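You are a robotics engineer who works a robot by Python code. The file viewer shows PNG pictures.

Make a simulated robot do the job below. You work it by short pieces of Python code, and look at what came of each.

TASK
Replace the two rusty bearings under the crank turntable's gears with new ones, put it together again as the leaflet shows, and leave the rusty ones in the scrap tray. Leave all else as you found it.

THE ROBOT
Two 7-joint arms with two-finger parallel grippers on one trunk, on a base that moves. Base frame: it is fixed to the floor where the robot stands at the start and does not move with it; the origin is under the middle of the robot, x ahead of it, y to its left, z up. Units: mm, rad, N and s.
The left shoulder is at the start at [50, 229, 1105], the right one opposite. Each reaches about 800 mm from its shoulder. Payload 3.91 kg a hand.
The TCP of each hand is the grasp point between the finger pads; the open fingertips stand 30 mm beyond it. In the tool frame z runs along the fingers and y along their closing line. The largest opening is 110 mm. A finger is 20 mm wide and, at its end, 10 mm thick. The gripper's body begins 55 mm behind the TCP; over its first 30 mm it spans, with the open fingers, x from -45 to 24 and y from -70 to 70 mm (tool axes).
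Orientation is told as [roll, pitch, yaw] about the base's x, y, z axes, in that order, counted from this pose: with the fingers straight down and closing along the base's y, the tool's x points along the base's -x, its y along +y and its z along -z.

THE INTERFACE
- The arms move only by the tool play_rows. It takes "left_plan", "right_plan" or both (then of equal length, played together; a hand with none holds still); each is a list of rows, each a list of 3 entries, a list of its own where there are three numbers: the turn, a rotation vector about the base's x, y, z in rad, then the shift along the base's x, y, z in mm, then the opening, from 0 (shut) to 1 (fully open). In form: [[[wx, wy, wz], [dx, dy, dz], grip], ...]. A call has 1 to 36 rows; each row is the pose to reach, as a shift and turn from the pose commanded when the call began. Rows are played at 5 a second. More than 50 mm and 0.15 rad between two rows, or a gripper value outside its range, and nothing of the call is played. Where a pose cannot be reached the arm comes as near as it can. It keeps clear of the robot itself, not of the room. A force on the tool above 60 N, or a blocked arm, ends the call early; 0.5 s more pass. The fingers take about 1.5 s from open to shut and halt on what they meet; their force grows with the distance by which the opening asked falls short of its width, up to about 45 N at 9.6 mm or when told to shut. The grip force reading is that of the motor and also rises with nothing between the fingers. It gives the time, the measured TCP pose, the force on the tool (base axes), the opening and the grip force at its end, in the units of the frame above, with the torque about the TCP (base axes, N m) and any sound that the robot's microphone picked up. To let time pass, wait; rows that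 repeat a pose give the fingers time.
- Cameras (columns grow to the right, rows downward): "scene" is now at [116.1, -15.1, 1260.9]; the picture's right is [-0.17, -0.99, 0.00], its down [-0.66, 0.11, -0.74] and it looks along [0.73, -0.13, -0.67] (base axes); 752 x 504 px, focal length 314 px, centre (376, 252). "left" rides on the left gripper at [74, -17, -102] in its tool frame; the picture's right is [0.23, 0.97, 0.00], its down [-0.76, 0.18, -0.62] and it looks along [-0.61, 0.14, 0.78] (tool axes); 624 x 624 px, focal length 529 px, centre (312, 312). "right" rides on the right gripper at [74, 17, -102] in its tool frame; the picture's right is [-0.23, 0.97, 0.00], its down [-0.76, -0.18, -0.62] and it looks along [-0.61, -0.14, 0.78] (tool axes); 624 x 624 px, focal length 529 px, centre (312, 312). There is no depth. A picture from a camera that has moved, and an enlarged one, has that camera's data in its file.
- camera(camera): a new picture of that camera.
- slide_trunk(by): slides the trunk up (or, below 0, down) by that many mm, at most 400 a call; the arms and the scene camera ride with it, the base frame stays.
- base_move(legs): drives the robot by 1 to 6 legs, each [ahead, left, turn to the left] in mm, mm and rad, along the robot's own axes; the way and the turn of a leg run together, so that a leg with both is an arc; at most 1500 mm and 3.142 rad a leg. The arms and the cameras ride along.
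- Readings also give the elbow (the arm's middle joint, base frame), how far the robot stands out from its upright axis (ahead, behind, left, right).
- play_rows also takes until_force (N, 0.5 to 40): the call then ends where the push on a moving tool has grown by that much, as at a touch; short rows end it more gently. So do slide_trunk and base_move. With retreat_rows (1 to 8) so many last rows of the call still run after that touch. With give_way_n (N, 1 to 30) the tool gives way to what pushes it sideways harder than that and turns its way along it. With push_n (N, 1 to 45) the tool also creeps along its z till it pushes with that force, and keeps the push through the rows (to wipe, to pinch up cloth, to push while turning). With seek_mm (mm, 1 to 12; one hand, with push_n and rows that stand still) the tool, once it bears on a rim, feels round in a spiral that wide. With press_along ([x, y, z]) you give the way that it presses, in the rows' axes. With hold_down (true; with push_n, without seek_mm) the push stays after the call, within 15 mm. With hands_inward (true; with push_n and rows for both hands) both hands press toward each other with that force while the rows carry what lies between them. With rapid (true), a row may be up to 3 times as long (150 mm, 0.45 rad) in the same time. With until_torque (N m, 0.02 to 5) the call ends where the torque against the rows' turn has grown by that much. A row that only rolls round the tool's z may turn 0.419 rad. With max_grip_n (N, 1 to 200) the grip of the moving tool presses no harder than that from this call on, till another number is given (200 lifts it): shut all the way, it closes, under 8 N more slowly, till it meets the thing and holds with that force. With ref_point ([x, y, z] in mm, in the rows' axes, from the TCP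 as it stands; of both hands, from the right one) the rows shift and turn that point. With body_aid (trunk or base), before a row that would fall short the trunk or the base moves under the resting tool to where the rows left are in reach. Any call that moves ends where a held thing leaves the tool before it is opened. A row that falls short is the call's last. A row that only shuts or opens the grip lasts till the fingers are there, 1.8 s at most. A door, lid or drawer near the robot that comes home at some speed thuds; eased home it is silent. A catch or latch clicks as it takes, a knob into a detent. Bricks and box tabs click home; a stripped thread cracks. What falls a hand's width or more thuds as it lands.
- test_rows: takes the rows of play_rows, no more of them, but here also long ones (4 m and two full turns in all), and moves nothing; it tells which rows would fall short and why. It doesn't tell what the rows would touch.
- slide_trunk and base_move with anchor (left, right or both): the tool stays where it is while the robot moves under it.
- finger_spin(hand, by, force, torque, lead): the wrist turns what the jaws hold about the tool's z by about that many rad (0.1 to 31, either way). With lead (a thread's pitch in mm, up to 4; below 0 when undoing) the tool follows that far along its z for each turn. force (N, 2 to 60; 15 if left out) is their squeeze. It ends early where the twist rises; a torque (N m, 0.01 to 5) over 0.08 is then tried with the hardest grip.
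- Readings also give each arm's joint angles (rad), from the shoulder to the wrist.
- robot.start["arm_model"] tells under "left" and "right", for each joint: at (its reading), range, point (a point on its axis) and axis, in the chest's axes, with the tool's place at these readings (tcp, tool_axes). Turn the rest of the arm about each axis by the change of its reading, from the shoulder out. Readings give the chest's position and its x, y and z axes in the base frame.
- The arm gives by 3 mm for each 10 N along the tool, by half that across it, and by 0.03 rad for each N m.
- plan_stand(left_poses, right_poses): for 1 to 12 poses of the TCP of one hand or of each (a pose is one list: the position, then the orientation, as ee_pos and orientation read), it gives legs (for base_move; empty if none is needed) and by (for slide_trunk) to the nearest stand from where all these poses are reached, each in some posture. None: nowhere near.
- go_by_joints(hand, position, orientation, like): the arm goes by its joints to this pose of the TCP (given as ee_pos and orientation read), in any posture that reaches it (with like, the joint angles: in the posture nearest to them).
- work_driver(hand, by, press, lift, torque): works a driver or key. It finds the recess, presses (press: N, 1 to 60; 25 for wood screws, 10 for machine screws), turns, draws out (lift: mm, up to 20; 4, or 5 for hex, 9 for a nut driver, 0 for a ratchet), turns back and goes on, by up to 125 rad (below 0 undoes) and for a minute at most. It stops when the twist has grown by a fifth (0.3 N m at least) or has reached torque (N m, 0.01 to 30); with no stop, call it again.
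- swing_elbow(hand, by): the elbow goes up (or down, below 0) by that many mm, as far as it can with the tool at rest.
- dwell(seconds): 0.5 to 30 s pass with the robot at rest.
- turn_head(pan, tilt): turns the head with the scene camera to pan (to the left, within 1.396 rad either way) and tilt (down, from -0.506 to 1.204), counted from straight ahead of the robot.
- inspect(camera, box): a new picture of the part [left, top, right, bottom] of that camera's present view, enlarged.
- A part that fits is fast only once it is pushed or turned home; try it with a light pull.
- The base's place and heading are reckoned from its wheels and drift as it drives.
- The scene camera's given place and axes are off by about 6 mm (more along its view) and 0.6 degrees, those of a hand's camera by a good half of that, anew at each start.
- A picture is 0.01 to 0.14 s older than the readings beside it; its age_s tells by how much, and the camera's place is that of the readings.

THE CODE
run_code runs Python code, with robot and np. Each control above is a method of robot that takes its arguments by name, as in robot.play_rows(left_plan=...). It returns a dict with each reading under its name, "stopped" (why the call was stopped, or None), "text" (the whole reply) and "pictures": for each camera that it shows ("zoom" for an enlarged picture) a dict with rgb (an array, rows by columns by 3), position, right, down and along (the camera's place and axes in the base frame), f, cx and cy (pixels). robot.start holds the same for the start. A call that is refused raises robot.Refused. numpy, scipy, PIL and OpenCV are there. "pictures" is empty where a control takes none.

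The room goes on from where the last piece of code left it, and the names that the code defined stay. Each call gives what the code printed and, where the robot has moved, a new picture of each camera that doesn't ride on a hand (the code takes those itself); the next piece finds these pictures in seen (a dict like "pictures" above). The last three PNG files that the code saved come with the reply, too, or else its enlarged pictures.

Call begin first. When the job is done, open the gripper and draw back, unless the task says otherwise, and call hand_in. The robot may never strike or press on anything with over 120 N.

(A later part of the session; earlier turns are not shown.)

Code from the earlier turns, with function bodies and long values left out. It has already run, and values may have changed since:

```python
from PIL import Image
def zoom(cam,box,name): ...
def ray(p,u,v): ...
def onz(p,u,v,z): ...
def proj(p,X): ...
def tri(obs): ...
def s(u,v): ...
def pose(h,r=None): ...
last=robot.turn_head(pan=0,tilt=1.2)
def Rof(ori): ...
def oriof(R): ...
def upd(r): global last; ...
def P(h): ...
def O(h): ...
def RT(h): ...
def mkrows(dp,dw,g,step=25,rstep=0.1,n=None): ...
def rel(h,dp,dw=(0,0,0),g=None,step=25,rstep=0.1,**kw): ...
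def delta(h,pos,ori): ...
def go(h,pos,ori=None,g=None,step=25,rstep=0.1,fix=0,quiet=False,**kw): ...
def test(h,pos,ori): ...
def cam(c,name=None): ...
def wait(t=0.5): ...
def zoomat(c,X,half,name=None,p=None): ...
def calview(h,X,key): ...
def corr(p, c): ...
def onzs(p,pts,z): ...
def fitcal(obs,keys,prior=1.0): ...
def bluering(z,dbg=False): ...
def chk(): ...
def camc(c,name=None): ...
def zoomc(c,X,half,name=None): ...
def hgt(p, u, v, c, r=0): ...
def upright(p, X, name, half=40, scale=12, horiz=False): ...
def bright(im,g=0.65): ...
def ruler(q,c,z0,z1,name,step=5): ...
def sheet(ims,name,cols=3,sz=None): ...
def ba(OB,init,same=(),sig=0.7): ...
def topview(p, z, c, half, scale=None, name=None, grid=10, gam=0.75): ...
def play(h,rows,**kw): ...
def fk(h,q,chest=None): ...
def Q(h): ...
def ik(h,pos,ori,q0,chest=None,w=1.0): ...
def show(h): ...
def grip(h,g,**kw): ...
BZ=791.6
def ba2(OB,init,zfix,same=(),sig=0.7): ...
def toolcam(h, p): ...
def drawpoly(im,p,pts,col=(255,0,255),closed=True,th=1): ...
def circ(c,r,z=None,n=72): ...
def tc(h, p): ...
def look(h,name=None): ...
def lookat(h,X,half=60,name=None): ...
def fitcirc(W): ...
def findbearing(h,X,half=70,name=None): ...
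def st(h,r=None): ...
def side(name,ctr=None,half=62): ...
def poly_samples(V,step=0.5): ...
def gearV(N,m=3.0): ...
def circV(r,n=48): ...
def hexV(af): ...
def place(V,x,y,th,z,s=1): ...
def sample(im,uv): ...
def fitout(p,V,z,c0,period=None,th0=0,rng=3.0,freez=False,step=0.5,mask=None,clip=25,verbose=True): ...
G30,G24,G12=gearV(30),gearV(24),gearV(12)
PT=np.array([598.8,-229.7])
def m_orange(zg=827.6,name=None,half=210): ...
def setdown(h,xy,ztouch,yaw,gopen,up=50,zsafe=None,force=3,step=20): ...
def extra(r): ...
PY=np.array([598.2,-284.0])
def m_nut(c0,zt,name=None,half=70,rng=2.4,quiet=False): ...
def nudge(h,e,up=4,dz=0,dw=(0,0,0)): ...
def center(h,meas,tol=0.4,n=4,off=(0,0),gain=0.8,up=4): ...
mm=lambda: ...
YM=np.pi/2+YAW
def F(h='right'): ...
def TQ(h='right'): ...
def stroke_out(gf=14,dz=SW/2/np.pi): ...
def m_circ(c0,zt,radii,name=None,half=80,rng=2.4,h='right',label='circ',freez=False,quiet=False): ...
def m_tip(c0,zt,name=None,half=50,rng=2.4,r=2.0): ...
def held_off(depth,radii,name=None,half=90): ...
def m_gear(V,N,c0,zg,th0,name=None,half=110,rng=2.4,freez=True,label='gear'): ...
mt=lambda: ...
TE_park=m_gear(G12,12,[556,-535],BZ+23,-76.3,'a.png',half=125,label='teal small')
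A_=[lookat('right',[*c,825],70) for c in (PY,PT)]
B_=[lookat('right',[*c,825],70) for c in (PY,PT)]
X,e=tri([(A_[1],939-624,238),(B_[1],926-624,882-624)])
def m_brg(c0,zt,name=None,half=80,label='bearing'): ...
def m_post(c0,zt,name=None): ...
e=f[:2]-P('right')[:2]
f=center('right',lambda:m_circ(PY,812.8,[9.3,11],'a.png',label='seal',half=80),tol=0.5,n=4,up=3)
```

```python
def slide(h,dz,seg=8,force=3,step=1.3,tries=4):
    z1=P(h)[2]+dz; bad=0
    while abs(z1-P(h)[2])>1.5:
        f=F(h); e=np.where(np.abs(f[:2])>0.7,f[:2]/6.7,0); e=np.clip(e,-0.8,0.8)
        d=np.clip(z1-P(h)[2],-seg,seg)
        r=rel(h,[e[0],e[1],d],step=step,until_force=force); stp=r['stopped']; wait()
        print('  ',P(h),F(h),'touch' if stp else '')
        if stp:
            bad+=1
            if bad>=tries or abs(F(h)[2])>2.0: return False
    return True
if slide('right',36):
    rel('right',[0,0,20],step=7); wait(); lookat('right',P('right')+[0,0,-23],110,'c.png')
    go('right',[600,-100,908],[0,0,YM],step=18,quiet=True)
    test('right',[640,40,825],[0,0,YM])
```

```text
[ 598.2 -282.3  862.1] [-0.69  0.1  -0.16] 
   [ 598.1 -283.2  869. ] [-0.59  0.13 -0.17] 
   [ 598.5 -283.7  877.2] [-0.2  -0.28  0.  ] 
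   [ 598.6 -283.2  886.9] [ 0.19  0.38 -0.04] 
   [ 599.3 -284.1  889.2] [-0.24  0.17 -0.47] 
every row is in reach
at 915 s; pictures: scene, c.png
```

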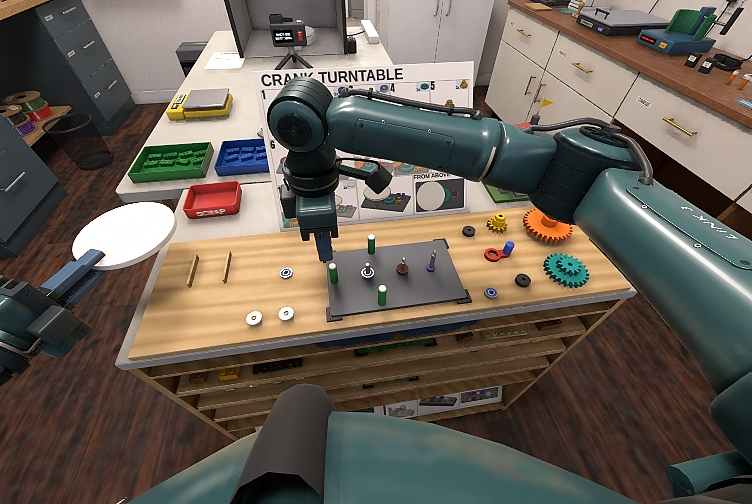

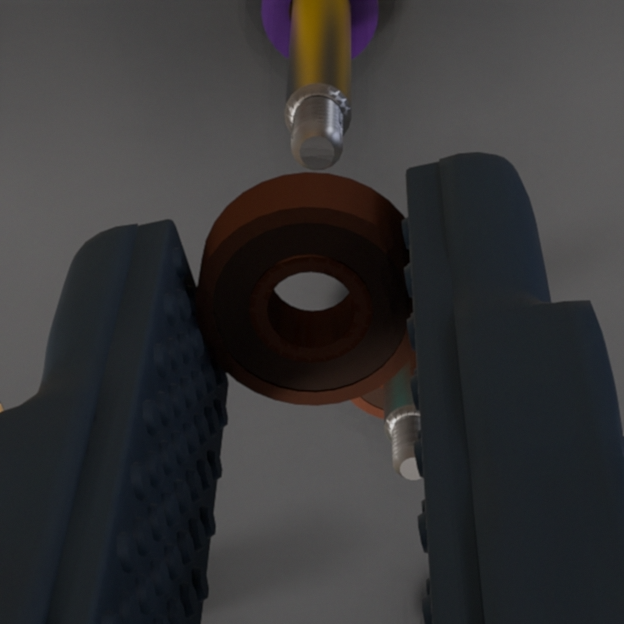

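```python
setdown('right',[625,42],823,YM,36,up=45)
RB1=m_circ([625,42],BZ+7,[9.3,11],label='rusty1',half=60)
go('right',[610,-20,900],[0,0,YM],step=18,quiet=True)
go('right',[*PT,895],[0,0,YM],step=18,quiet=True)
go('right',[*PT,868],[0,0,YM],step=8,quiet=True); wait()
f=m_circ(PT,812.8,[9.3,11],label='seal',half=70); e=f[:2]-P('right')[:2]
rel('right',[e[0],e[1],836.5-P('right')[2]],step=4,until_force=2.5); wait(); st('right')
f=center('right',lambda:m_circ(PT,812.8,[9.3,11],'a.png',label='seal',half=80),tol=0.5,n=4,up=3)
grip('right',0.0,max_grip_n=18); wait(); st('right')
ok=slide('right',42); print(ok)
zoom('scene',[365,225,455,285],'b.png');
```

```text
> stopped in row 11 (right hand): touch
right pos [625.4, 43.0, 822.0] ori [0.003, 0.0, 1.551] F [0.3, -1.4, 0.3] T [0.01, -0.02, -0.03] open 21.2 gf 14.5
rusty1 [626.071  42.385] 798.6 | rel TCP [0.771 0.285] -69.0
seal [ 599.346 -228.646] 812.8 | rel TCP [ 0.446 -0.946] -56.3
right pos [598.8, -229.3, 836.1] ori [-0.001, 0.002, 1.55] F [-0.07, 0.35, -0.12] T [0.0, -0.01, 0.03] open 36.2 gf 0.1
seal [ 598.756 -229.17 ] 812.8 | rel TCP [-0.044  0.13 ] -23.3
right pos [598.5, -229.2, 836.0] ori [-0.001, 0.002, 1.55] F [0.16, 0.26, 0.48] T [0.0, 0.01, -0.02] open 20.9 gf 15.6
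   [ 599.5 -230.1  844.6] [-0.36  1.86 -0.64] 
   [ 598.7 -230.3  851.8] [ 0.06  0.75 -0.07] 
   [ 599.7 -229.7  861.3] [ 0.2  -0.11 -0.3 ] 
   [ 600.  -230.4  867.9] [ 0.2  -0.05 -0.23] 
   [ 599.7 -230.   875.4] [ 0.09  0.13 -0.12] 
   [ 598.5 -229.7  879.7] [ 0.31  0.15 -0.43] 
   [ 598.6 -229.5  877.4] [-0.09  0.13 -0.16] 
True
at 950 s; pictures: scene, a.png, b.png
```

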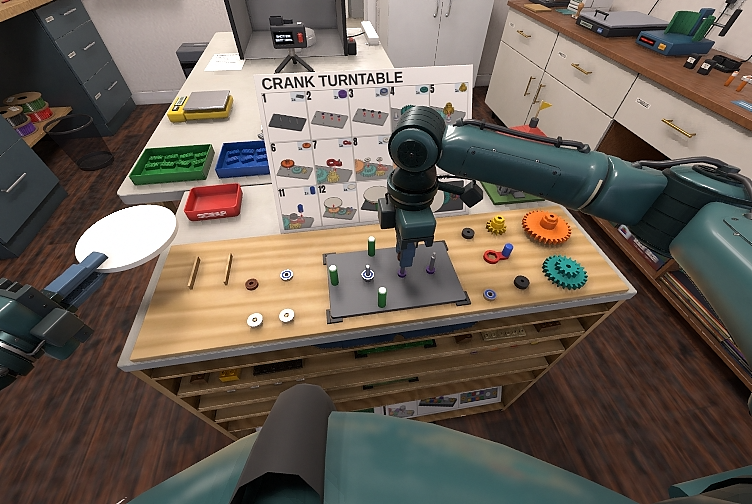

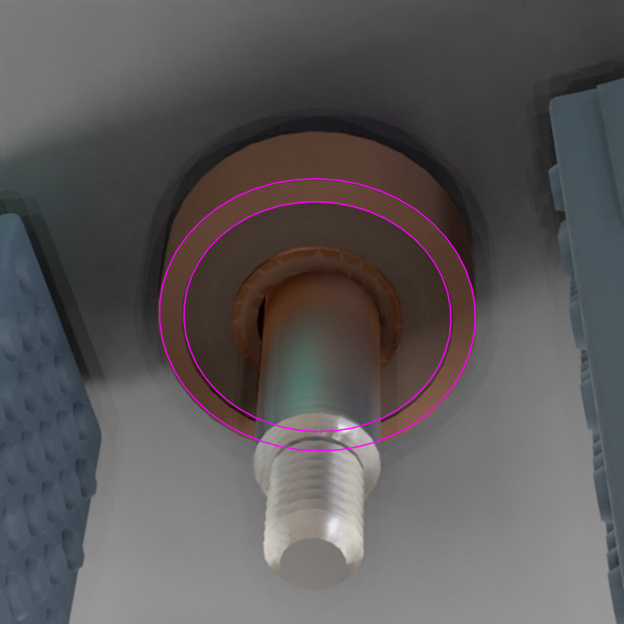

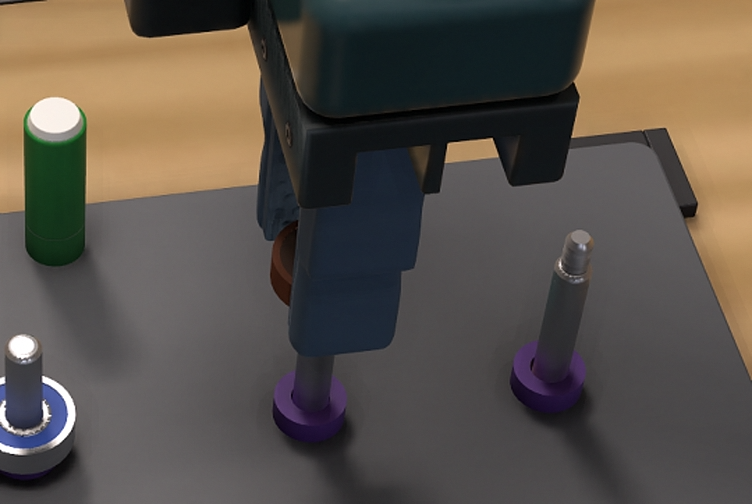

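```python
rel('right',[0,0,28],step=7); show('right')
if last['right_elbow'][2]<1070: upd(robot.swing_elbow(hand='right',by=float(1100-last['right_elbow'][2]))); show('right')
setdown('right',[592,-56],822.5,YM,36,up=40)
RB2=m_circ([592,-56],BZ+7,[9.3,11],label='rusty2',half=60)
go('right',[636,-20,860],[0,0,YM],step=10,quiet=True); wait()
f=findbearing('right',[636,-20,BZ+7]); e=f[:2]-P('right')[:2]
rel('right',[e[0],e[1],828-P('right')[2]],step=4,until_force=2.5); wait()
f=center('right',lambda:findbearing('right',[636,-20,BZ+7],80),tol=0.6,n=3,up=3)
rel('right',[0,0,-8],step=0.8,until_force=2); wait(); st('right'); findbearing('right',[636,-20,P('right')[2]-23],80,'a.png')
```

```text
right [ 1.318  0.604 -1.307  1.763  1.386 -1.723 -0.431] elbow [451.0, -486.8, 1055.0] chest z 1116.5
right [ 1.504  0.625 -1.548  1.763  1.513 -1.564 -0.412] elbow [456.9, -495.9, 1099.6] chest z 1116.6
   > stopped in row 12 (right hand): touch
right pos [592.0, -55.8, 821.9] ori [0.002, 0.0, 1.547] F [0.0, -0.4, 0.2] T [-0.02, 0.0, 0.01] open 20.9 gf 15.9
rusty2 [590.784 -55.667] 798.6 | rel TCP [-0.016  1.033] -64.8
bearing [637.112 -20.473] r 9.39 rel TCP [-1.688  1.127]
bearing [635.949 -19.893] r 9.4 rel TCP [1.249 0.507]
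bearing [636.098 -20.381] r 9.37 rel TCP [0.098 0.219]
   > stopped in row 10 (right hand): touch
right pos [636.6, -18.8, 821.5] ori [0.001, 0.0, 1.548] F [0.31, -0.06, 0.56] T [-0.02, -0.04, 0.04] open 35.9 gf 0.1
bearing [635.947 -19.307] r 9.32 rel TCP [-0.653 -0.507]
at 973 s; pictures: scene, a.png
```

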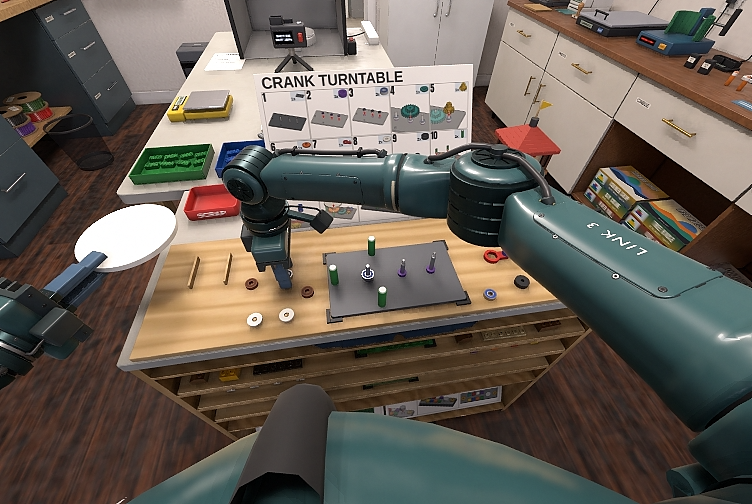

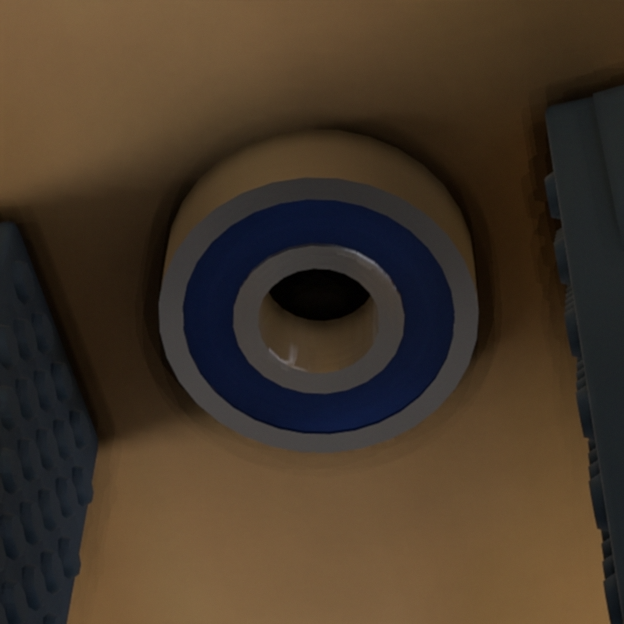

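```python
grip('right',0.0,max_grip_n=22); wait(); st('right')
rel('right',[0,0,15],step=4); rel('right',[0,0,65],step=12)
go('right',[*PT,900],[0,0,YM],step=18,quiet=True); wait()
hb=findbearing('right',P('right')+[0,0,-23],80); off=hb[:2]-P('right')[:2]
def m_stud(c0,zt,name=None,zs=805.8):
    z=lookat('right',[*c0,zt],45)
    f=fitout(z,circV(2.0),zt,c0,rng=1.8,step=0.3,verbose=False)
    z2=lookat('right',[*c0,zs],45); f2=fitout(z2,circV(8.0),zs,c0,rng=1.8,verbose=False)
    if name:
        im=bright(z['rgb']).copy(); drawpoly(im,z,place(circV(2),*f)); im2=bright(z2['rgb']).copy(); drawpoly(im2,z2,place(circV(8),*f2)); sheet([im,im2],name,2)
    print('tip',f[:2],'spacer',f2[:2],'| tip rel TCP',f[:2]-P('right')[:2])
    return f
PT=np.array([598.9,-229.0]); PY=np.array([597.8,-283.2])
f=m_stud(PT,839.5,'a.png'); look('right','b.png');
```

```text
right pos [636.6, -18.8, 821.6] ori [0.001, 0.001, 1.553] F [0.25, 0.14, 0.28] T [0.02, -0.01, -0.03] open 20.8 gf 19.3
bearing [ 598.008 -228.349] r 9.34 rel TCP [ 0.408 -0.649]
tip [ 599.323 -228.296] spacer [ 599.528 -228.509] | tip rel TCP [ 1.723 -0.596]
at 981 s; pictures: scene, a.png, b.png
```

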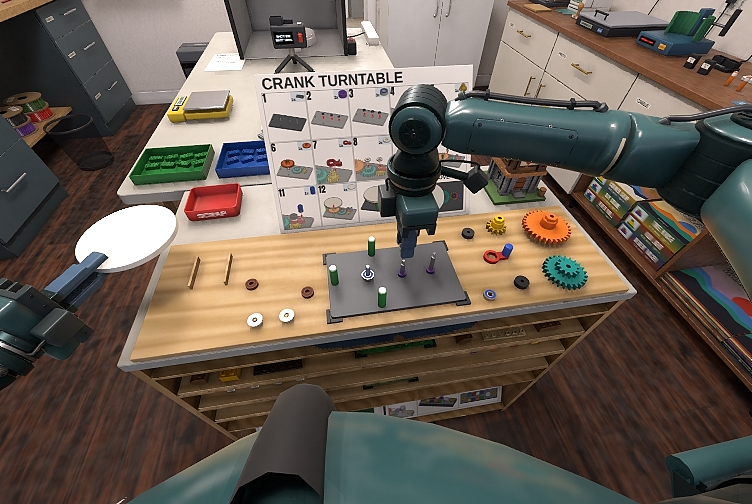

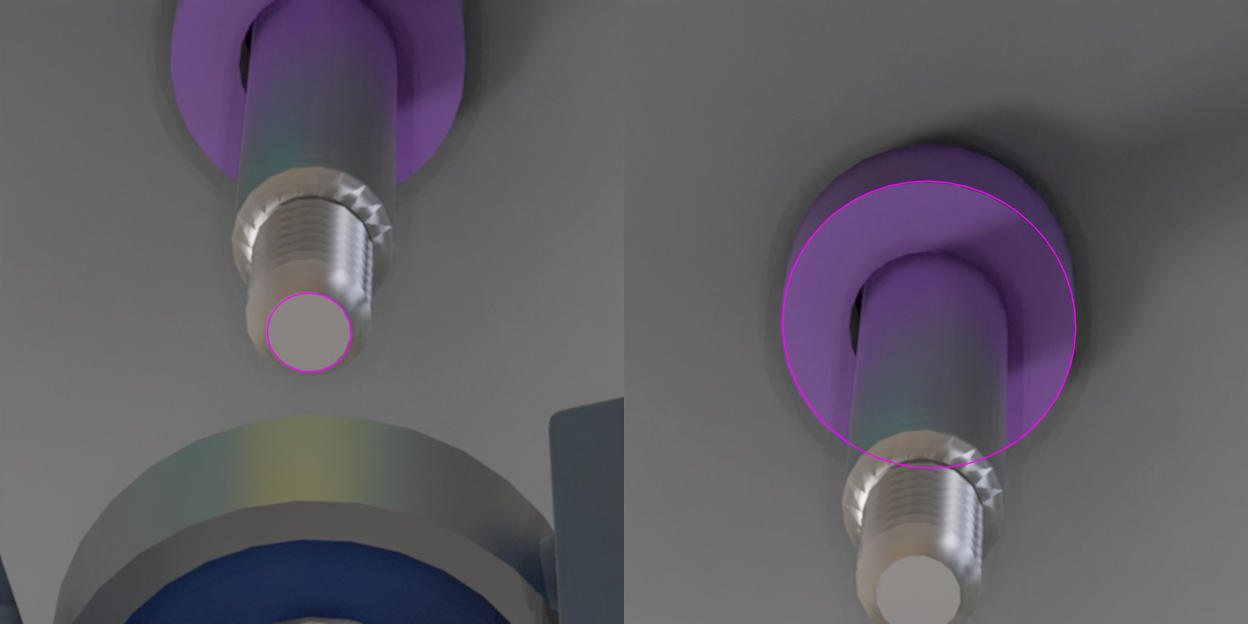

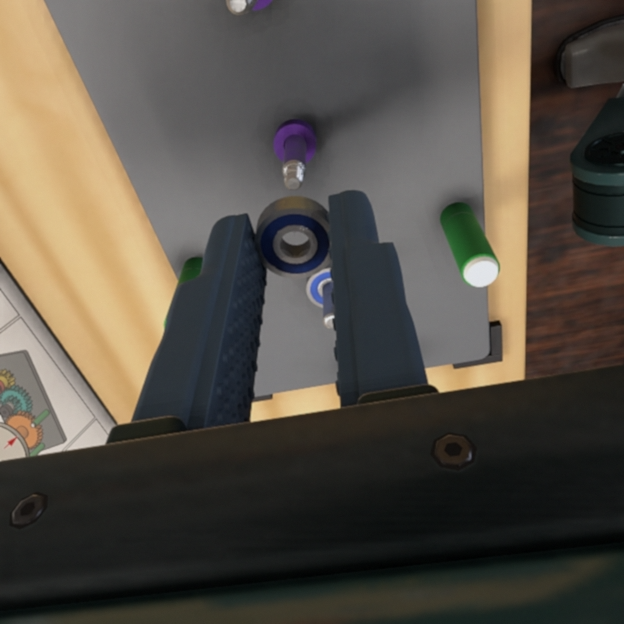

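```python
def m_spacer(c0,name=None,zs=805.8):
    z=lookat('right',[*c0,zs],55); f=fitout(z,circV(8.0),zs,c0,rng=1.8,verbose=False)
    if name:
        im=bright(z['rgb']).copy(); drawpoly(im,z,place(circV(8),*f)); Image.fromarray(im).save(name)
    print('spacer',f[:2],'rel TCP',f[:2]-P('right')[:2]); return f
e=f[:2]-P('right')[:2]-off
rel('right',[e[0],e[1],875-P('right')[2]],step=5); wait()
f=center('right',lambda:m_spacer(PT,'a.png'),off=off+[0.2,-0.2],tol=0.5,n=3,up=3)
r=rel('right',[0,0,-13],step=1,until_force=2.5); wait(); st('right')
lookat('right',P('right')+[0,0,-23],80,'b.png');
```

```text
spacer [ 600.265 -229.084] rel TCP [ 1.065 -0.284]
spacer [ 600.271 -229.17 ] rel TCP [ 0.871 -0.47 ]
right pos [599.9, -229.4, 862.9] ori [0.001, 0.003, 1.549] F [0.12, -0.19, 0.27] T [0.0, -0.01, -0.01] open 20.8 gf 19.3
at 988 s; pictures: scene, a.png, b.png
```

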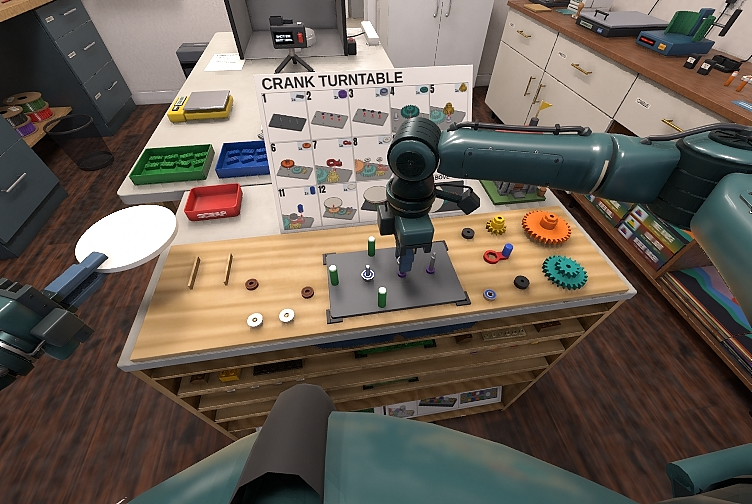

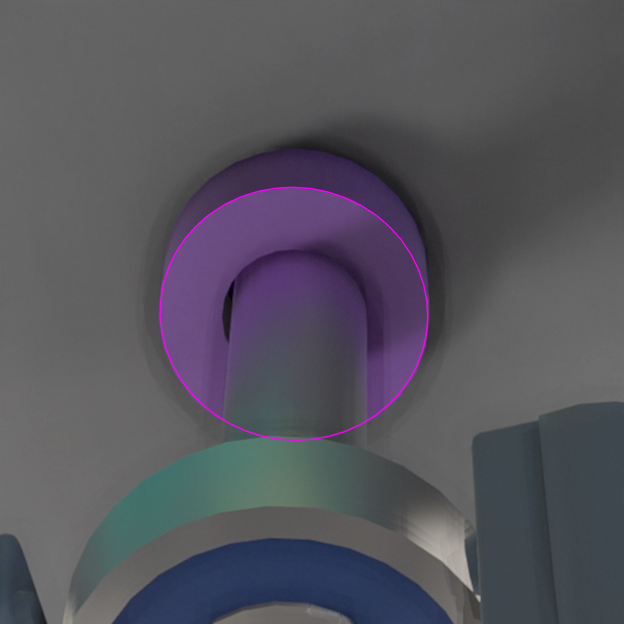

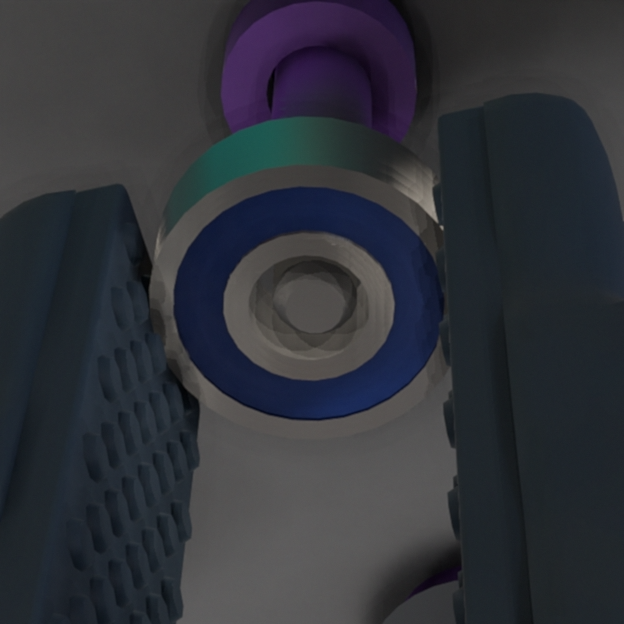

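```python
def insert(h,zend,force=3,seg=6,step=1.0,tries=6,tol=1.3):
    # guarded descent with side relief until a touch near zend
    bad=0; e=np.zeros(2)
    for k in range(30):
        f=F(h); e=np.clip(np.where(np.abs(f[:2])>0.6,f[:2]/6.7,0),-0.8,0.8)
        d=max(zend-3-P(h)[2],-seg)
        if d>-1: print('below the end'); return False
        r=rel(h,[e[0],e[1],d],step=step,until_force=force); stp=r['stopped']; f1=np.array(r[h+'_ft_force']); wait()
        print('  ',P(h),f1,F(h),'touch' if stp else '')
        if stp and P(h)[2]<zend+tol: return True
        if stp:
            bad+=1
            if bad>=tries or F(h)[2]>6: return False
    return False
def extra(r):
    for l in r['text'].split('\n'):
        k=l.split(':')[0]
        if k.startswith(('left_','right_')): continue
        if 'joints allow' in k: continue
        if k in('time','trunk travel left (down, up)','robot x, y, heading','stands out','chest position','chest axes','head pan, tilt'): continue
        print('   >',l.replace("the force on the tool changed by as much as was asked; the commanded pose now lies on the row's line, as far along as the tool got","touch"))
rel('right',[-0.4,0,0])
ok=insert('right',835.8); print(ok); st('right')
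lookat('right',P('right')+[0,0,-23],100,'b.png');
```

```text
[ 599.4 -228.7  854.9] [-0.9 -1.5  0.4] [ 0.43 -0.62 -0.05] 
   [ 599.2 -230.1  848.8] [-0.5  0.1  0.4] [-0.39 -0.15 -0.15] 
   [ 599.3 -229.2  843.5] [-0.8  0.2  0.5] [ 0.06 -0.32 -0.18] 
   [ 599.3 -228.3  838. ] [ 0.8 -0.5  0.3] [ 0.09  0.04 -0.51] 
   > stopped in row 5 (right hand): touch
   [ 599.2 -229.   835.7] [ 0.3 -0.5 -0.1] [-0.34 -0.71  0.35] touch
True
right pos [599.2, -229.0, 835.7] ori [0.001, 0.003, 1.549] F [-0.34, -0.71, 0.35] T [-0.01, 0.0, 0.01] open 20.8 gf 19.1
at 998 s; pictures: scene, b.png
```

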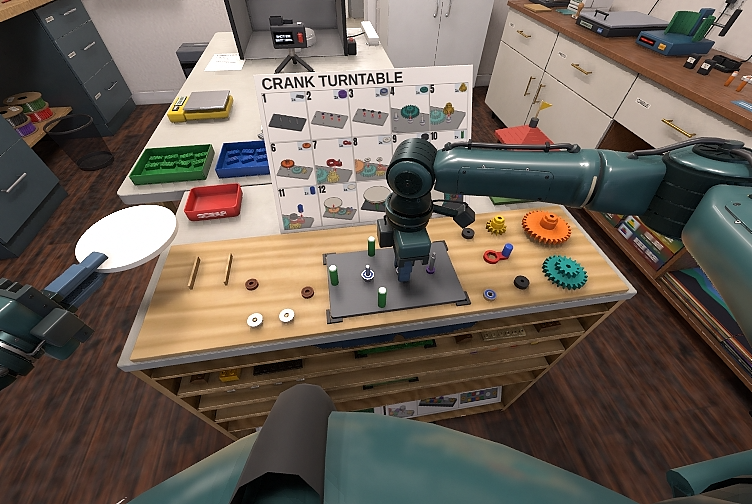

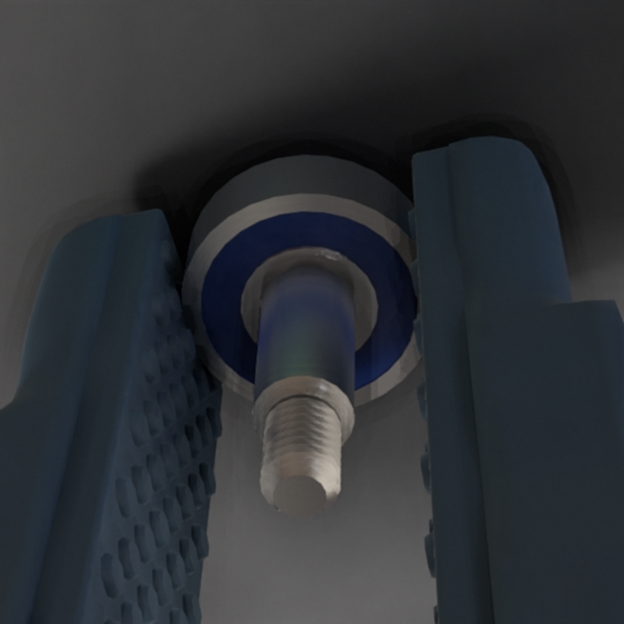

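```python
grip('right',36/110); wait(); rel('right',[0,0,65],step=8)
go('right',[560,-340,900],[0,0,YM],step=18,quiet=True)
Bq=[530.5,-372,BZ+7]
go('right',[530.5,-372,865],[0,0,YM],step=10,quiet=True); wait()
f=findbearing('right',Bq); look('right','b.png')
e=f[:2]-P('right')[:2]; assert np.linalg.norm(e)<6
rel('right',[e[0],e[1],828-P('right')[2]],step=4,until_force=2.5); wait()
f=center('right',lambda:findbearing('right',Bq,80),tol=0.6,n=3,up=3)
rel('right',[0,0,-8],step=0.8,until_force=2); wait(); st('right'); findbearing('right',[Bq[0],Bq[1],P('right')[2]-23],80,'a.png')
```

```text
bearing [ 531.68  -373.838] r 9.37 rel TCP [ 1.28  -0.438]
bearing [ 531.299 -372.582] r 9.36 rel TCP [ 0.199 -0.082]
   > stopped in row 10 (right hand): touch
right pos [531.7, -371.9, 822.2] ori [-0.001, 0.002, 1.548] F [0.05, 0.22, 0.32] T [0.0, -0.04, 0.0] open 35.7 gf 0.0
bearing [ 531.513 -373.115] r 9.33 rel TCP [-0.187 -1.215]
at 1012 s; pictures: scene, b.png, a.png
```

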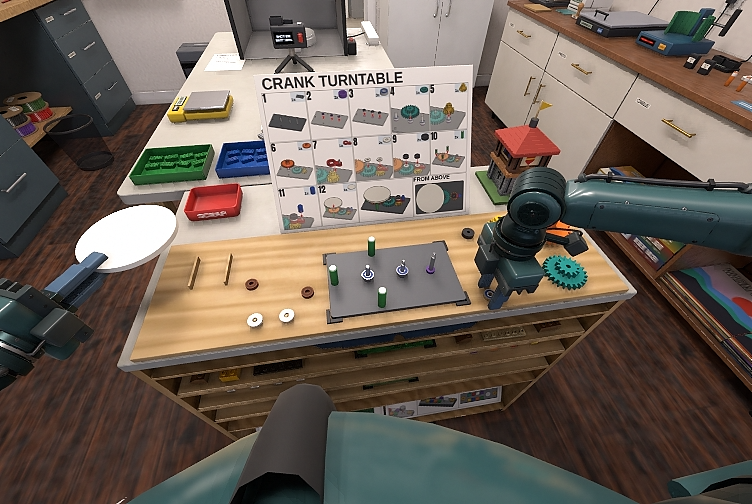

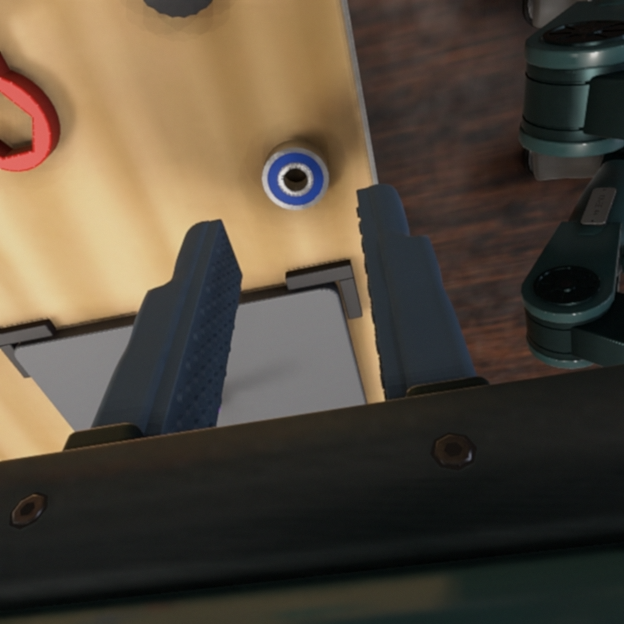

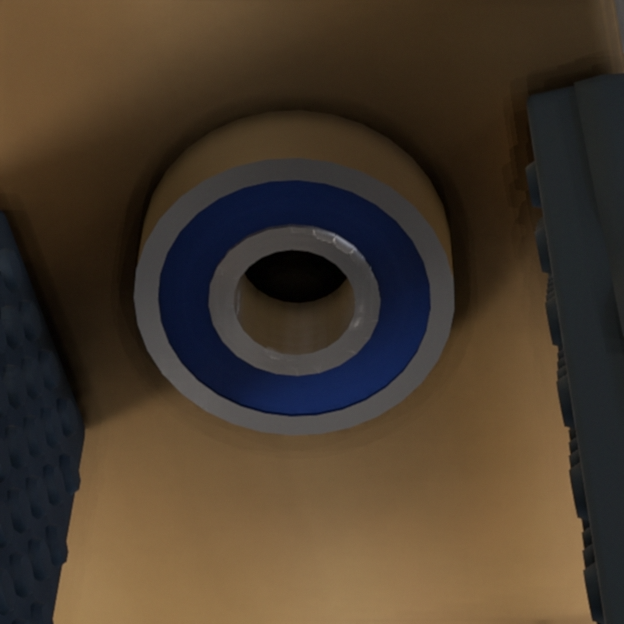

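```python
grip('right',0.0,max_grip_n=22); wait(); st('right')
rel('right',[0,0,15],step=4); rel('right',[0,0,73],step=12)
go('right',[*PY,910],[0,0,YM],step=18,quiet=True); wait()
hb=findbearing('right',P('right')+[0,0,-23],80); off=hb[:2]-P('right')[:2]
f=m_stud(PY,849.6,'a.png'); tip=f[:2].copy(); fs_=m_spacer(PY); dsp=fs_[:2]-tip
e=tip-P('right')[:2]-off
rel('right',[e[0],e[1],885-P('right')[2]],step=5); wait()
f=center('right',lambda:m_spacer(PY),off=off+dsp,tol=0.5,n=3,up=3)
r=rel('right',[0,0,-12],step=1,until_force=2.5); wait(); st('right')
lookat('right',P('right')+[0,0,-23],80,'b.png');
```

```text
right pos [531.7, -371.9, 822.3] ori [-0.001, 0.002, 1.548] F [-0.37, -0.15, 0.26] T [0.02, 0.01, -0.01] open 20.6 gf 21.9
no bearing
Traceback (most recent call last):
  File "code98", line 5, in <module>
    hb=findbearing('right',P('right')+[0,0,-23],80); off=hb[:2]-P('right')[:2]
                                                         ~~^^^^
TypeError: 'NoneType' object is not subscriptable
at 1019 s; pictures: scene, 1145_zoom.png
```

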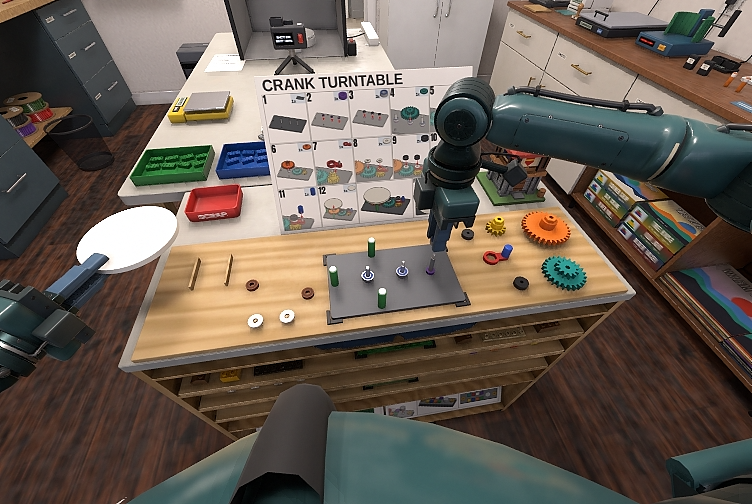

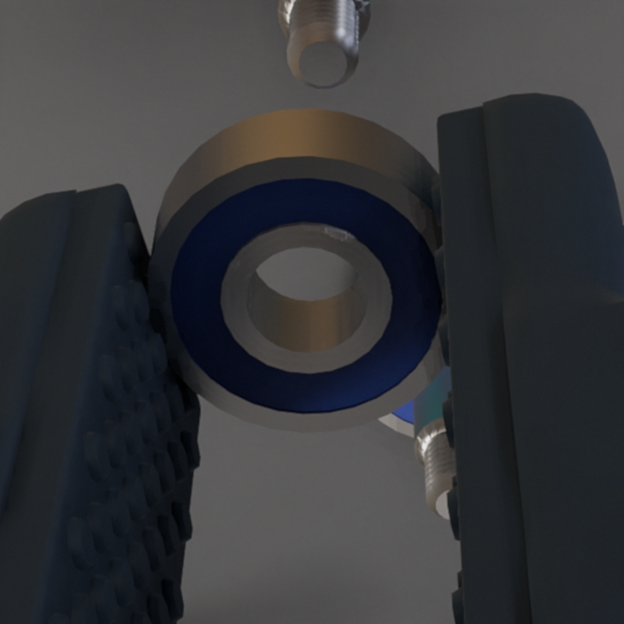

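```python
off=held_off(23,[9.3,11],'c.png',half=80)
f=m_stud(PY,849.6,'a.png'); tip=f[:2].copy(); fs_=m_spacer(PY); dsp=fs_[:2]-tip
e=tip-P('right')[:2]-off; assert np.linalg.norm(e)<4 and np.linalg.norm(dsp)<1.0,(e,dsp)
rel('right',[e[0],e[1],885-P('right')[2]],step=5); wait()
f=center('right',lambda:m_spacer(PY),off=off+dsp,tol=0.5,n=3,up=3)
r=rel('right',[0,0,-12],step=1,until_force=2.5); wait(); st('right')
lookat('right',P('right')+[0,0,-23],80,'b.png');
```

```text
held [ 600.226 -283.363] 886.4 | rel TCP [ 0.326 -1.063] -23.0
tip [ 599.386 -283.643] spacer [ 599.568 -283.724] | tip rel TCP [-0.514 -1.343]
spacer [ 599.592 -283.714] rel TCP [-0.308 -1.414]
spacer [ 597.807 -284.316] rel TCP [ 0.707 -1.716]
spacer [ 599.172 -282.802] rel TCP [ 0.772 -1.402]
right pos [597.0, -282.3, 873.9] ori [0.002, -0.005, 1.549] F [0.31, 0.18, 0.0] T [0.04, 0.02, 0.03] open 20.6 gf 21.7
at 1025 s; pictures: scene, c.png, a.png, b.png
```

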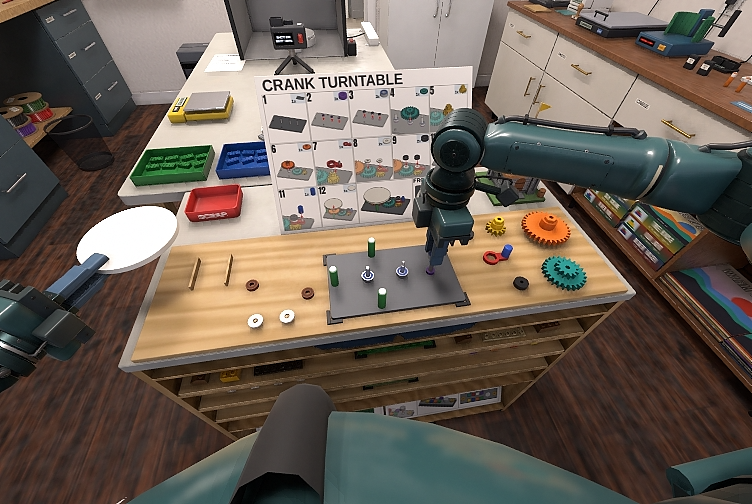

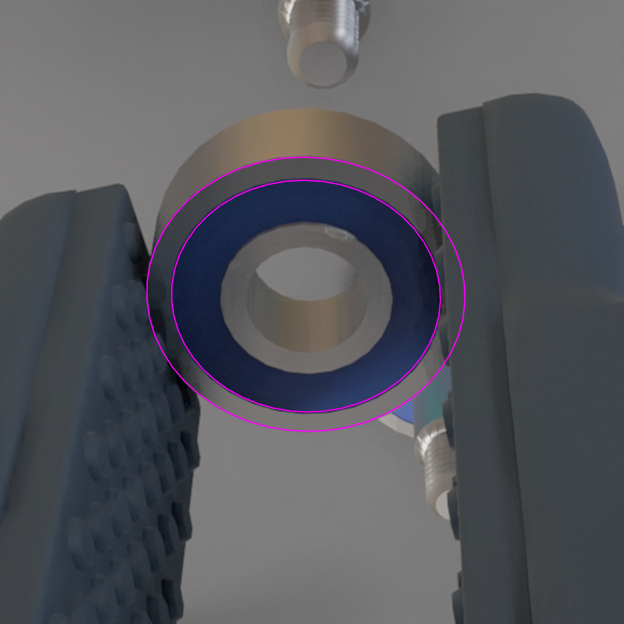

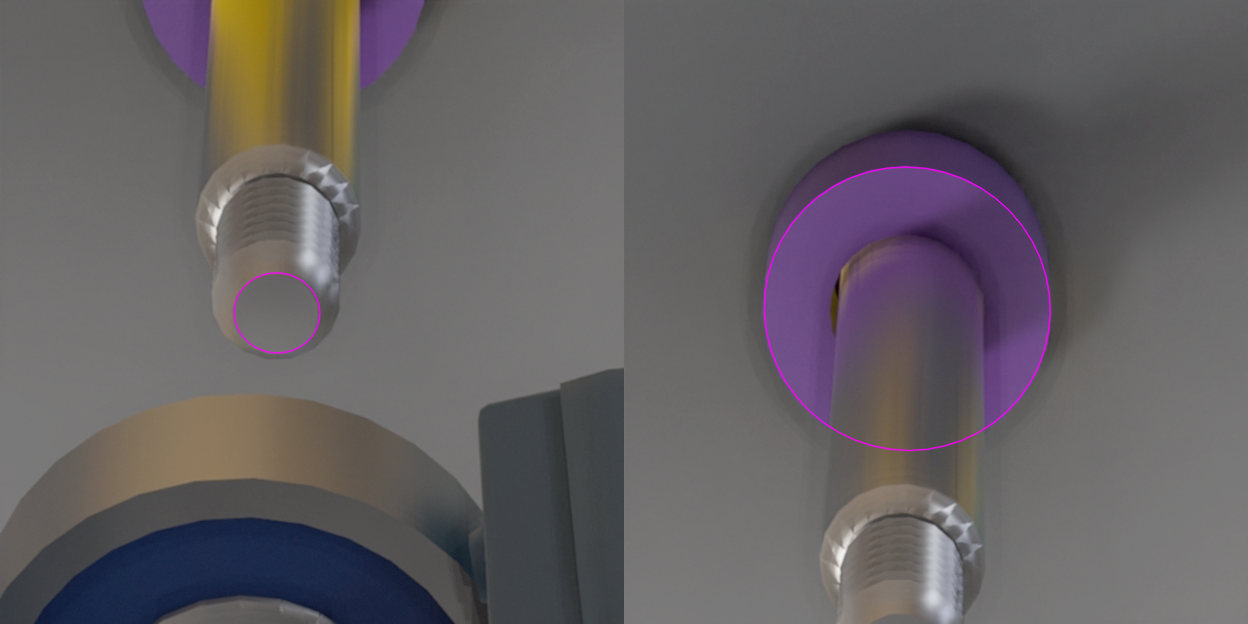

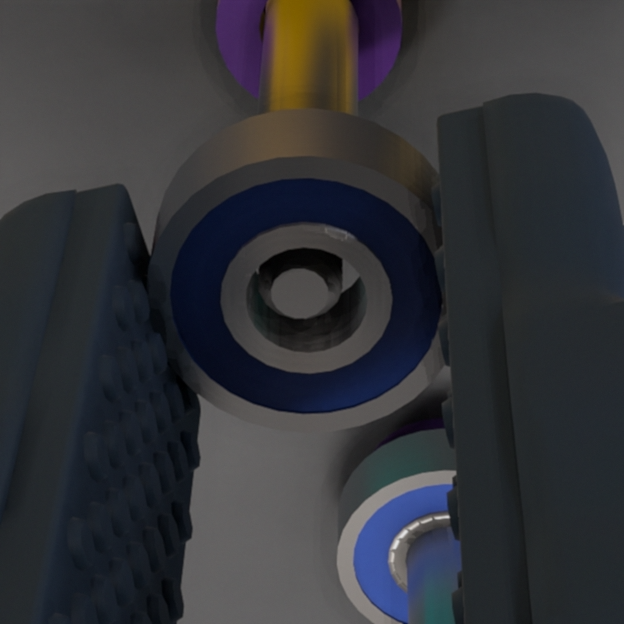

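```python
rel('right',[0.4,0,0])
ok=insert('right',835.8); print(ok); st('right')
if ok:
    grip('right',36/110); wait(); rel('right',[0,0,70],step=8)
    zoom('scene',[355,240,455,307],'a.png')
    go('right',[570,-440,905],[0,0,YM],g=54/110,step=18,quiet=True)
    go('right',[*TE_park[:2],870],[0,0,YM],step=12,quiet=True); wait()
    f=m_gear(G12,12,TE_park,813.5,-76.3,'b.png',half=125,label='teal small'); show('right')
```

```text
[ 598.1 -282.3  866.8] [-1.5 -1.9 -0.5] [-0.34 -2.56  0.66] 
   [ 597.8 -281.5  862.4] [-1.4  0.1  0.6] [-1.95  0.83  0.2 ] 
   [ 597.4 -283.   854.8] [-0.6  0.2  0.7] [-0.17 -0.08 -0.6 ] 
   > stopped in row 4 (right hand): touch
   [ 597.6 -282.8  855.5] [-0.5 -0.6 -0.6] [ 0.92  0.98 -0.12] touch
   [ 597.7 -282.6  847.9] [0.5 0.1 0.4] [ 0.66  0.29 -0.2 ] 
   [ 598.6 -283.5  842.3] [-0.9  1.6  0.7] [-1.64 -0.11  0.09] 
   > stopped in row 7 (right hand): touch
   [ 598.2 -282.9  834.8] [-0.8 -0.8  0.2] [-0.41 -0.65  0.89] touch
True
right pos [598.2, -282.9, 834.8] ori [0.002, -0.007, 1.549] F [-0.41, -0.65, 0.89] T [-0.03, -0.02, -0.01] open 20.6 gf 21.4
teal small [ 555.581 -533.282] th -76.24 z 813.84 | rel TCP [ 0.181 -0.882] -56.66
right [ 1.33   1.365 -1.471  1.754  1.496 -1.447 -1.154] elbow [271.8, -630.5, 1100.8] chest z 1118.7
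at 1050 s; pictures: scene, a.png, b.png
```

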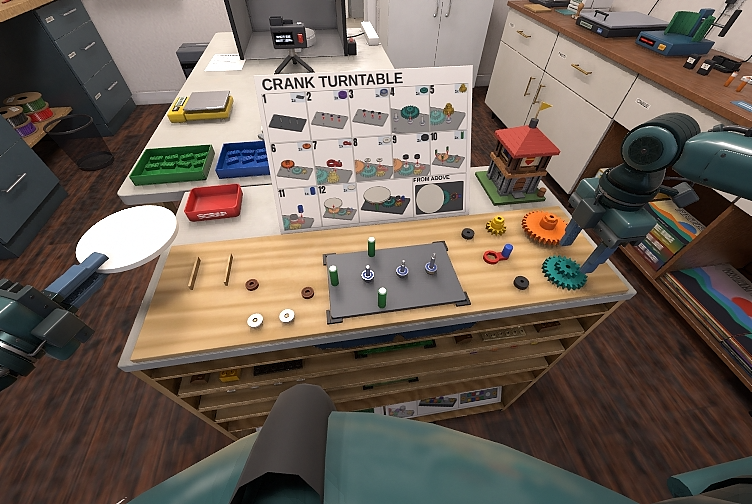

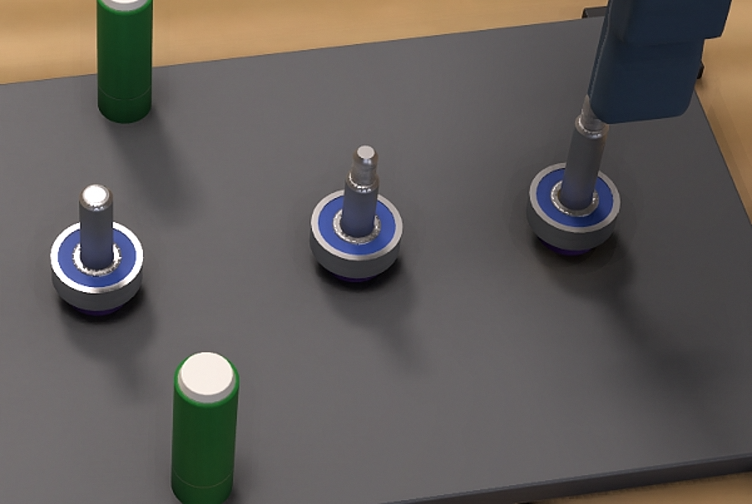

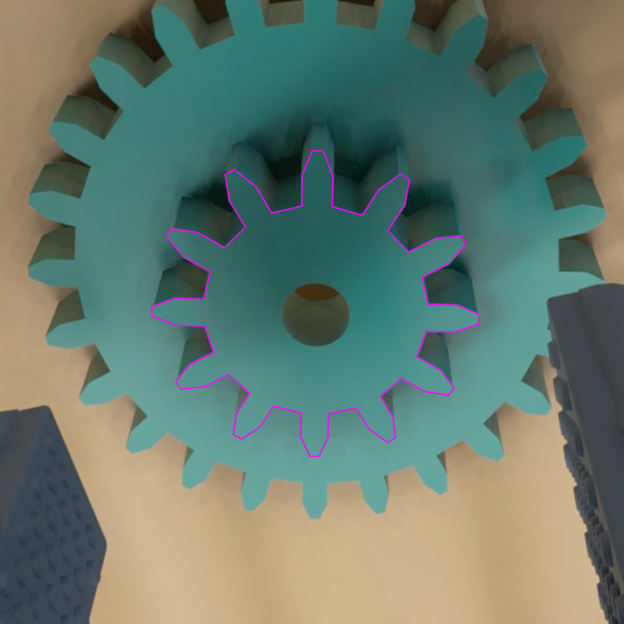

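```python
mt=lambda:m_gear(G12,12,TE_park,813.5,-76.3,half=125,label='teal small')
e=f[:2]-P('right')[:2]
rel('right',[e[0],e[1],834.5-P('right')[2]],step=4,until_force=2.5); wait(); st('right')
f=center('right',mt,tol=0.6,n=3,up=3)
grip('right',0.0,max_grip_n=28); wait(); st('right')
rel('right',[0,0,15],step=4); rel('right',[0,0,70],step=12)
go('right',[PT[0],PT[1]+30,915],[0,0,YM],step=18,quiet=True); wait()
hg=m_gear(G12,12,P('right'),P('right')[2]-20.5,-76.3,'a.png',half=150,label='held small'); off=hg[:2]-P('right')[:2]; dep=P('right')[2]-hg[3]
tT=m_circ(PT,839.5,[2,3],'b.png',half=45,rng=1.8,label='tipT'); tY=m_circ(PY,849.6,[2,3],half=45,rng=1.8,label='tipY')
bT=m_circ(PT,812.8,[9.3,11],half=55,rng=1.8,label='brgT'); bY=m_circ(PY,812.8,[9.3,11],half=55,rng=1.8,label='brgY'); print(tT[:2]-tY[:2],bT[:2]-bY[:2]); look('right','c.png');
```

```text
right pos [555.7, -532.8, 833.7] ori [0.001, 0.002, 1.547] F [0.33, 0.11, 0.37] T [0.0, 0.02, -0.03] open 53.5 gf 0.0
teal small [ 555.31  -533.596] th -76.24 z 814.57 | rel TCP [-0.39  -0.796] -19.13
teal small [ 555.374 -533.476] th -76.23 z 815.0 | rel TCP [ 0.674 -0.076] -20.2
teal small [ 555.422 -533.468] th -76.17 z 815.01 | rel TCP [ 0.422 -0.268] -20.29
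right pos [555.0, -533.3, 835.3] ori [0.001, 0.002, 1.547] F [0.4, 0.11, 0.46] T [-0.04, 0.0, -0.03] open 39.4 gf 26.6
held small [ 598.576 -198.324] th -76.17 z 893.8 | rel TCP [ 0.376 -0.424] -19.7
tipT [ 598.922 -228.386] 839.5 | rel TCP [  0.722 -30.486] -74.0
tipY [ 600.465 -280.205] 849.6 | rel TCP [  2.265 -82.305] -63.9
brgT [ 598.948 -228.22 ] 812.8 | rel TCP [  0.748 -30.32 ] -100.7
brgY [ 598.489 -283.779] 812.8 | rel TCP [  0.289 -85.879] -100.7
[-1.543 51.819] [ 0.459 55.559]
at 1065 s; pictures: scene, a.png, b.png, c.png
```

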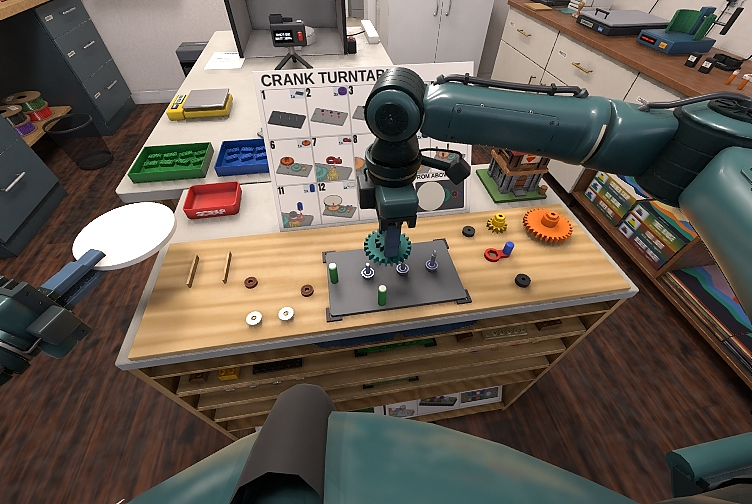

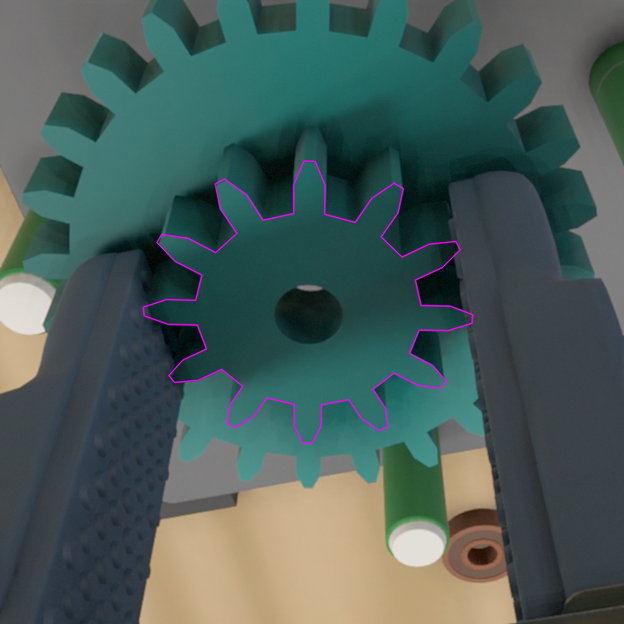

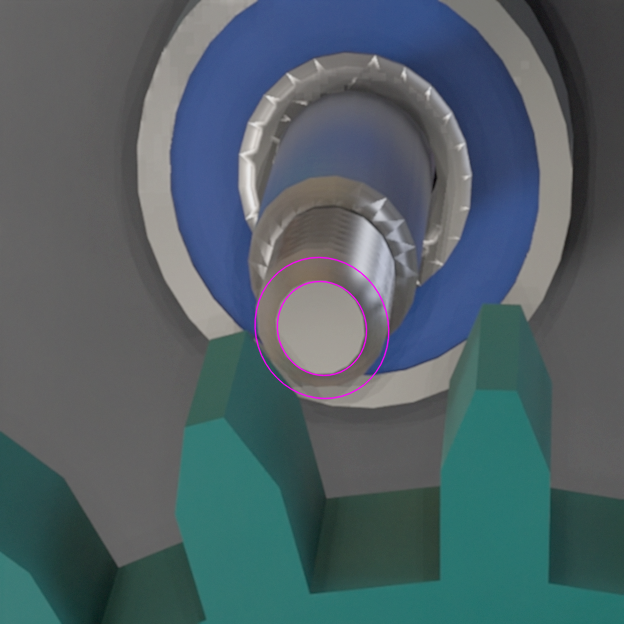

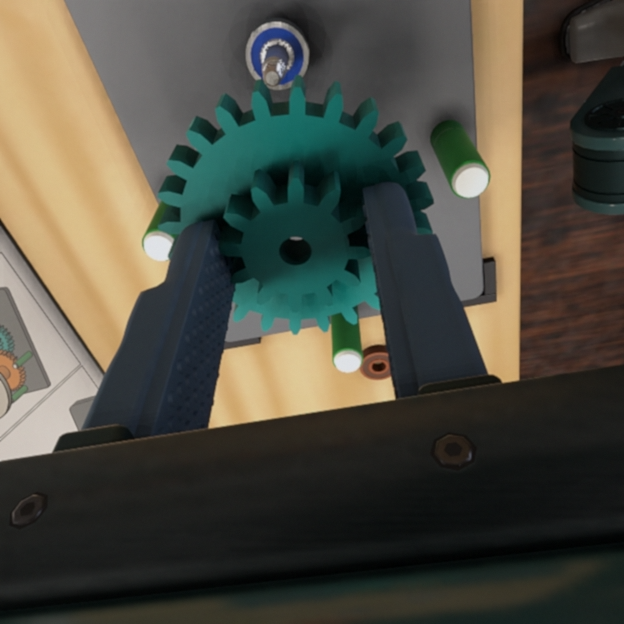

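```python
GF0=onz(look('right'),470,180,844); g0=m_circ(GF0,844,[4.8,6],'a.png',half=45,rng=1.8,label='leg'); dG=tT[:2]-g0[:2]
e=tT[:2]-P('right')[:2]-off
rel('right',[e[0],e[1],0],step=8); rel('right',[0,0,886-P('right')[2]],step=5); wait()
def via_leg():
    g=m_circ(g0,844,[4.8,6],half=45,rng=1.8,label='leg',quiet=True); t=np.r_[g[:2]+dG,0,0]; print('stud by leg rel TCP',t[:2]-P('right')[:2],'want',off); return t
f=center('right',via_leg,off=off,tol=0.6,n=3,up=3)
ok=slide('right',864-P('right')[2],seg=6,step=1); print(ok); st('right')
lookat('right',P('right')+[0,0,-20],80,'b.png');
```

```text
leg [ 543.531 -182.23 ] 844.0 | rel TCP [-54.669  15.67 ] -69.5
stud by leg rel TCP [-1.202 -0.998] want [ 0.376 -0.424]
stud by leg rel TCP [ 3.758 -0.226] want [ 0.376 -0.424]
stud by leg rel TCP [-1.439 -1.73 ] want [ 0.376 -0.424]
stud by leg rel TCP [2.566 1.947] want [ 0.376 -0.424]
   [ 596.8 -230.1  881.7] [-0.12 -0.22 -0.68] 
   [ 599.1 -231.6  875.8] [-0.34  0.23 -0.47] 
   [ 598.5 -229.6  869.1] [-0.12 -0.04 -0.37] 
   [ 597.  -228.6  864.3] [ 0.35 -0.24  0.11] 
True
right pos [597.0, -228.6, 864.3] ori [-0.008, -0.004, 1.548] F [0.35, -0.24, 0.11] T [0.02, -0.01, -0.01] open 39.4 gf 25.6
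at 1082 s; pictures: scene, a.png, b.png
```

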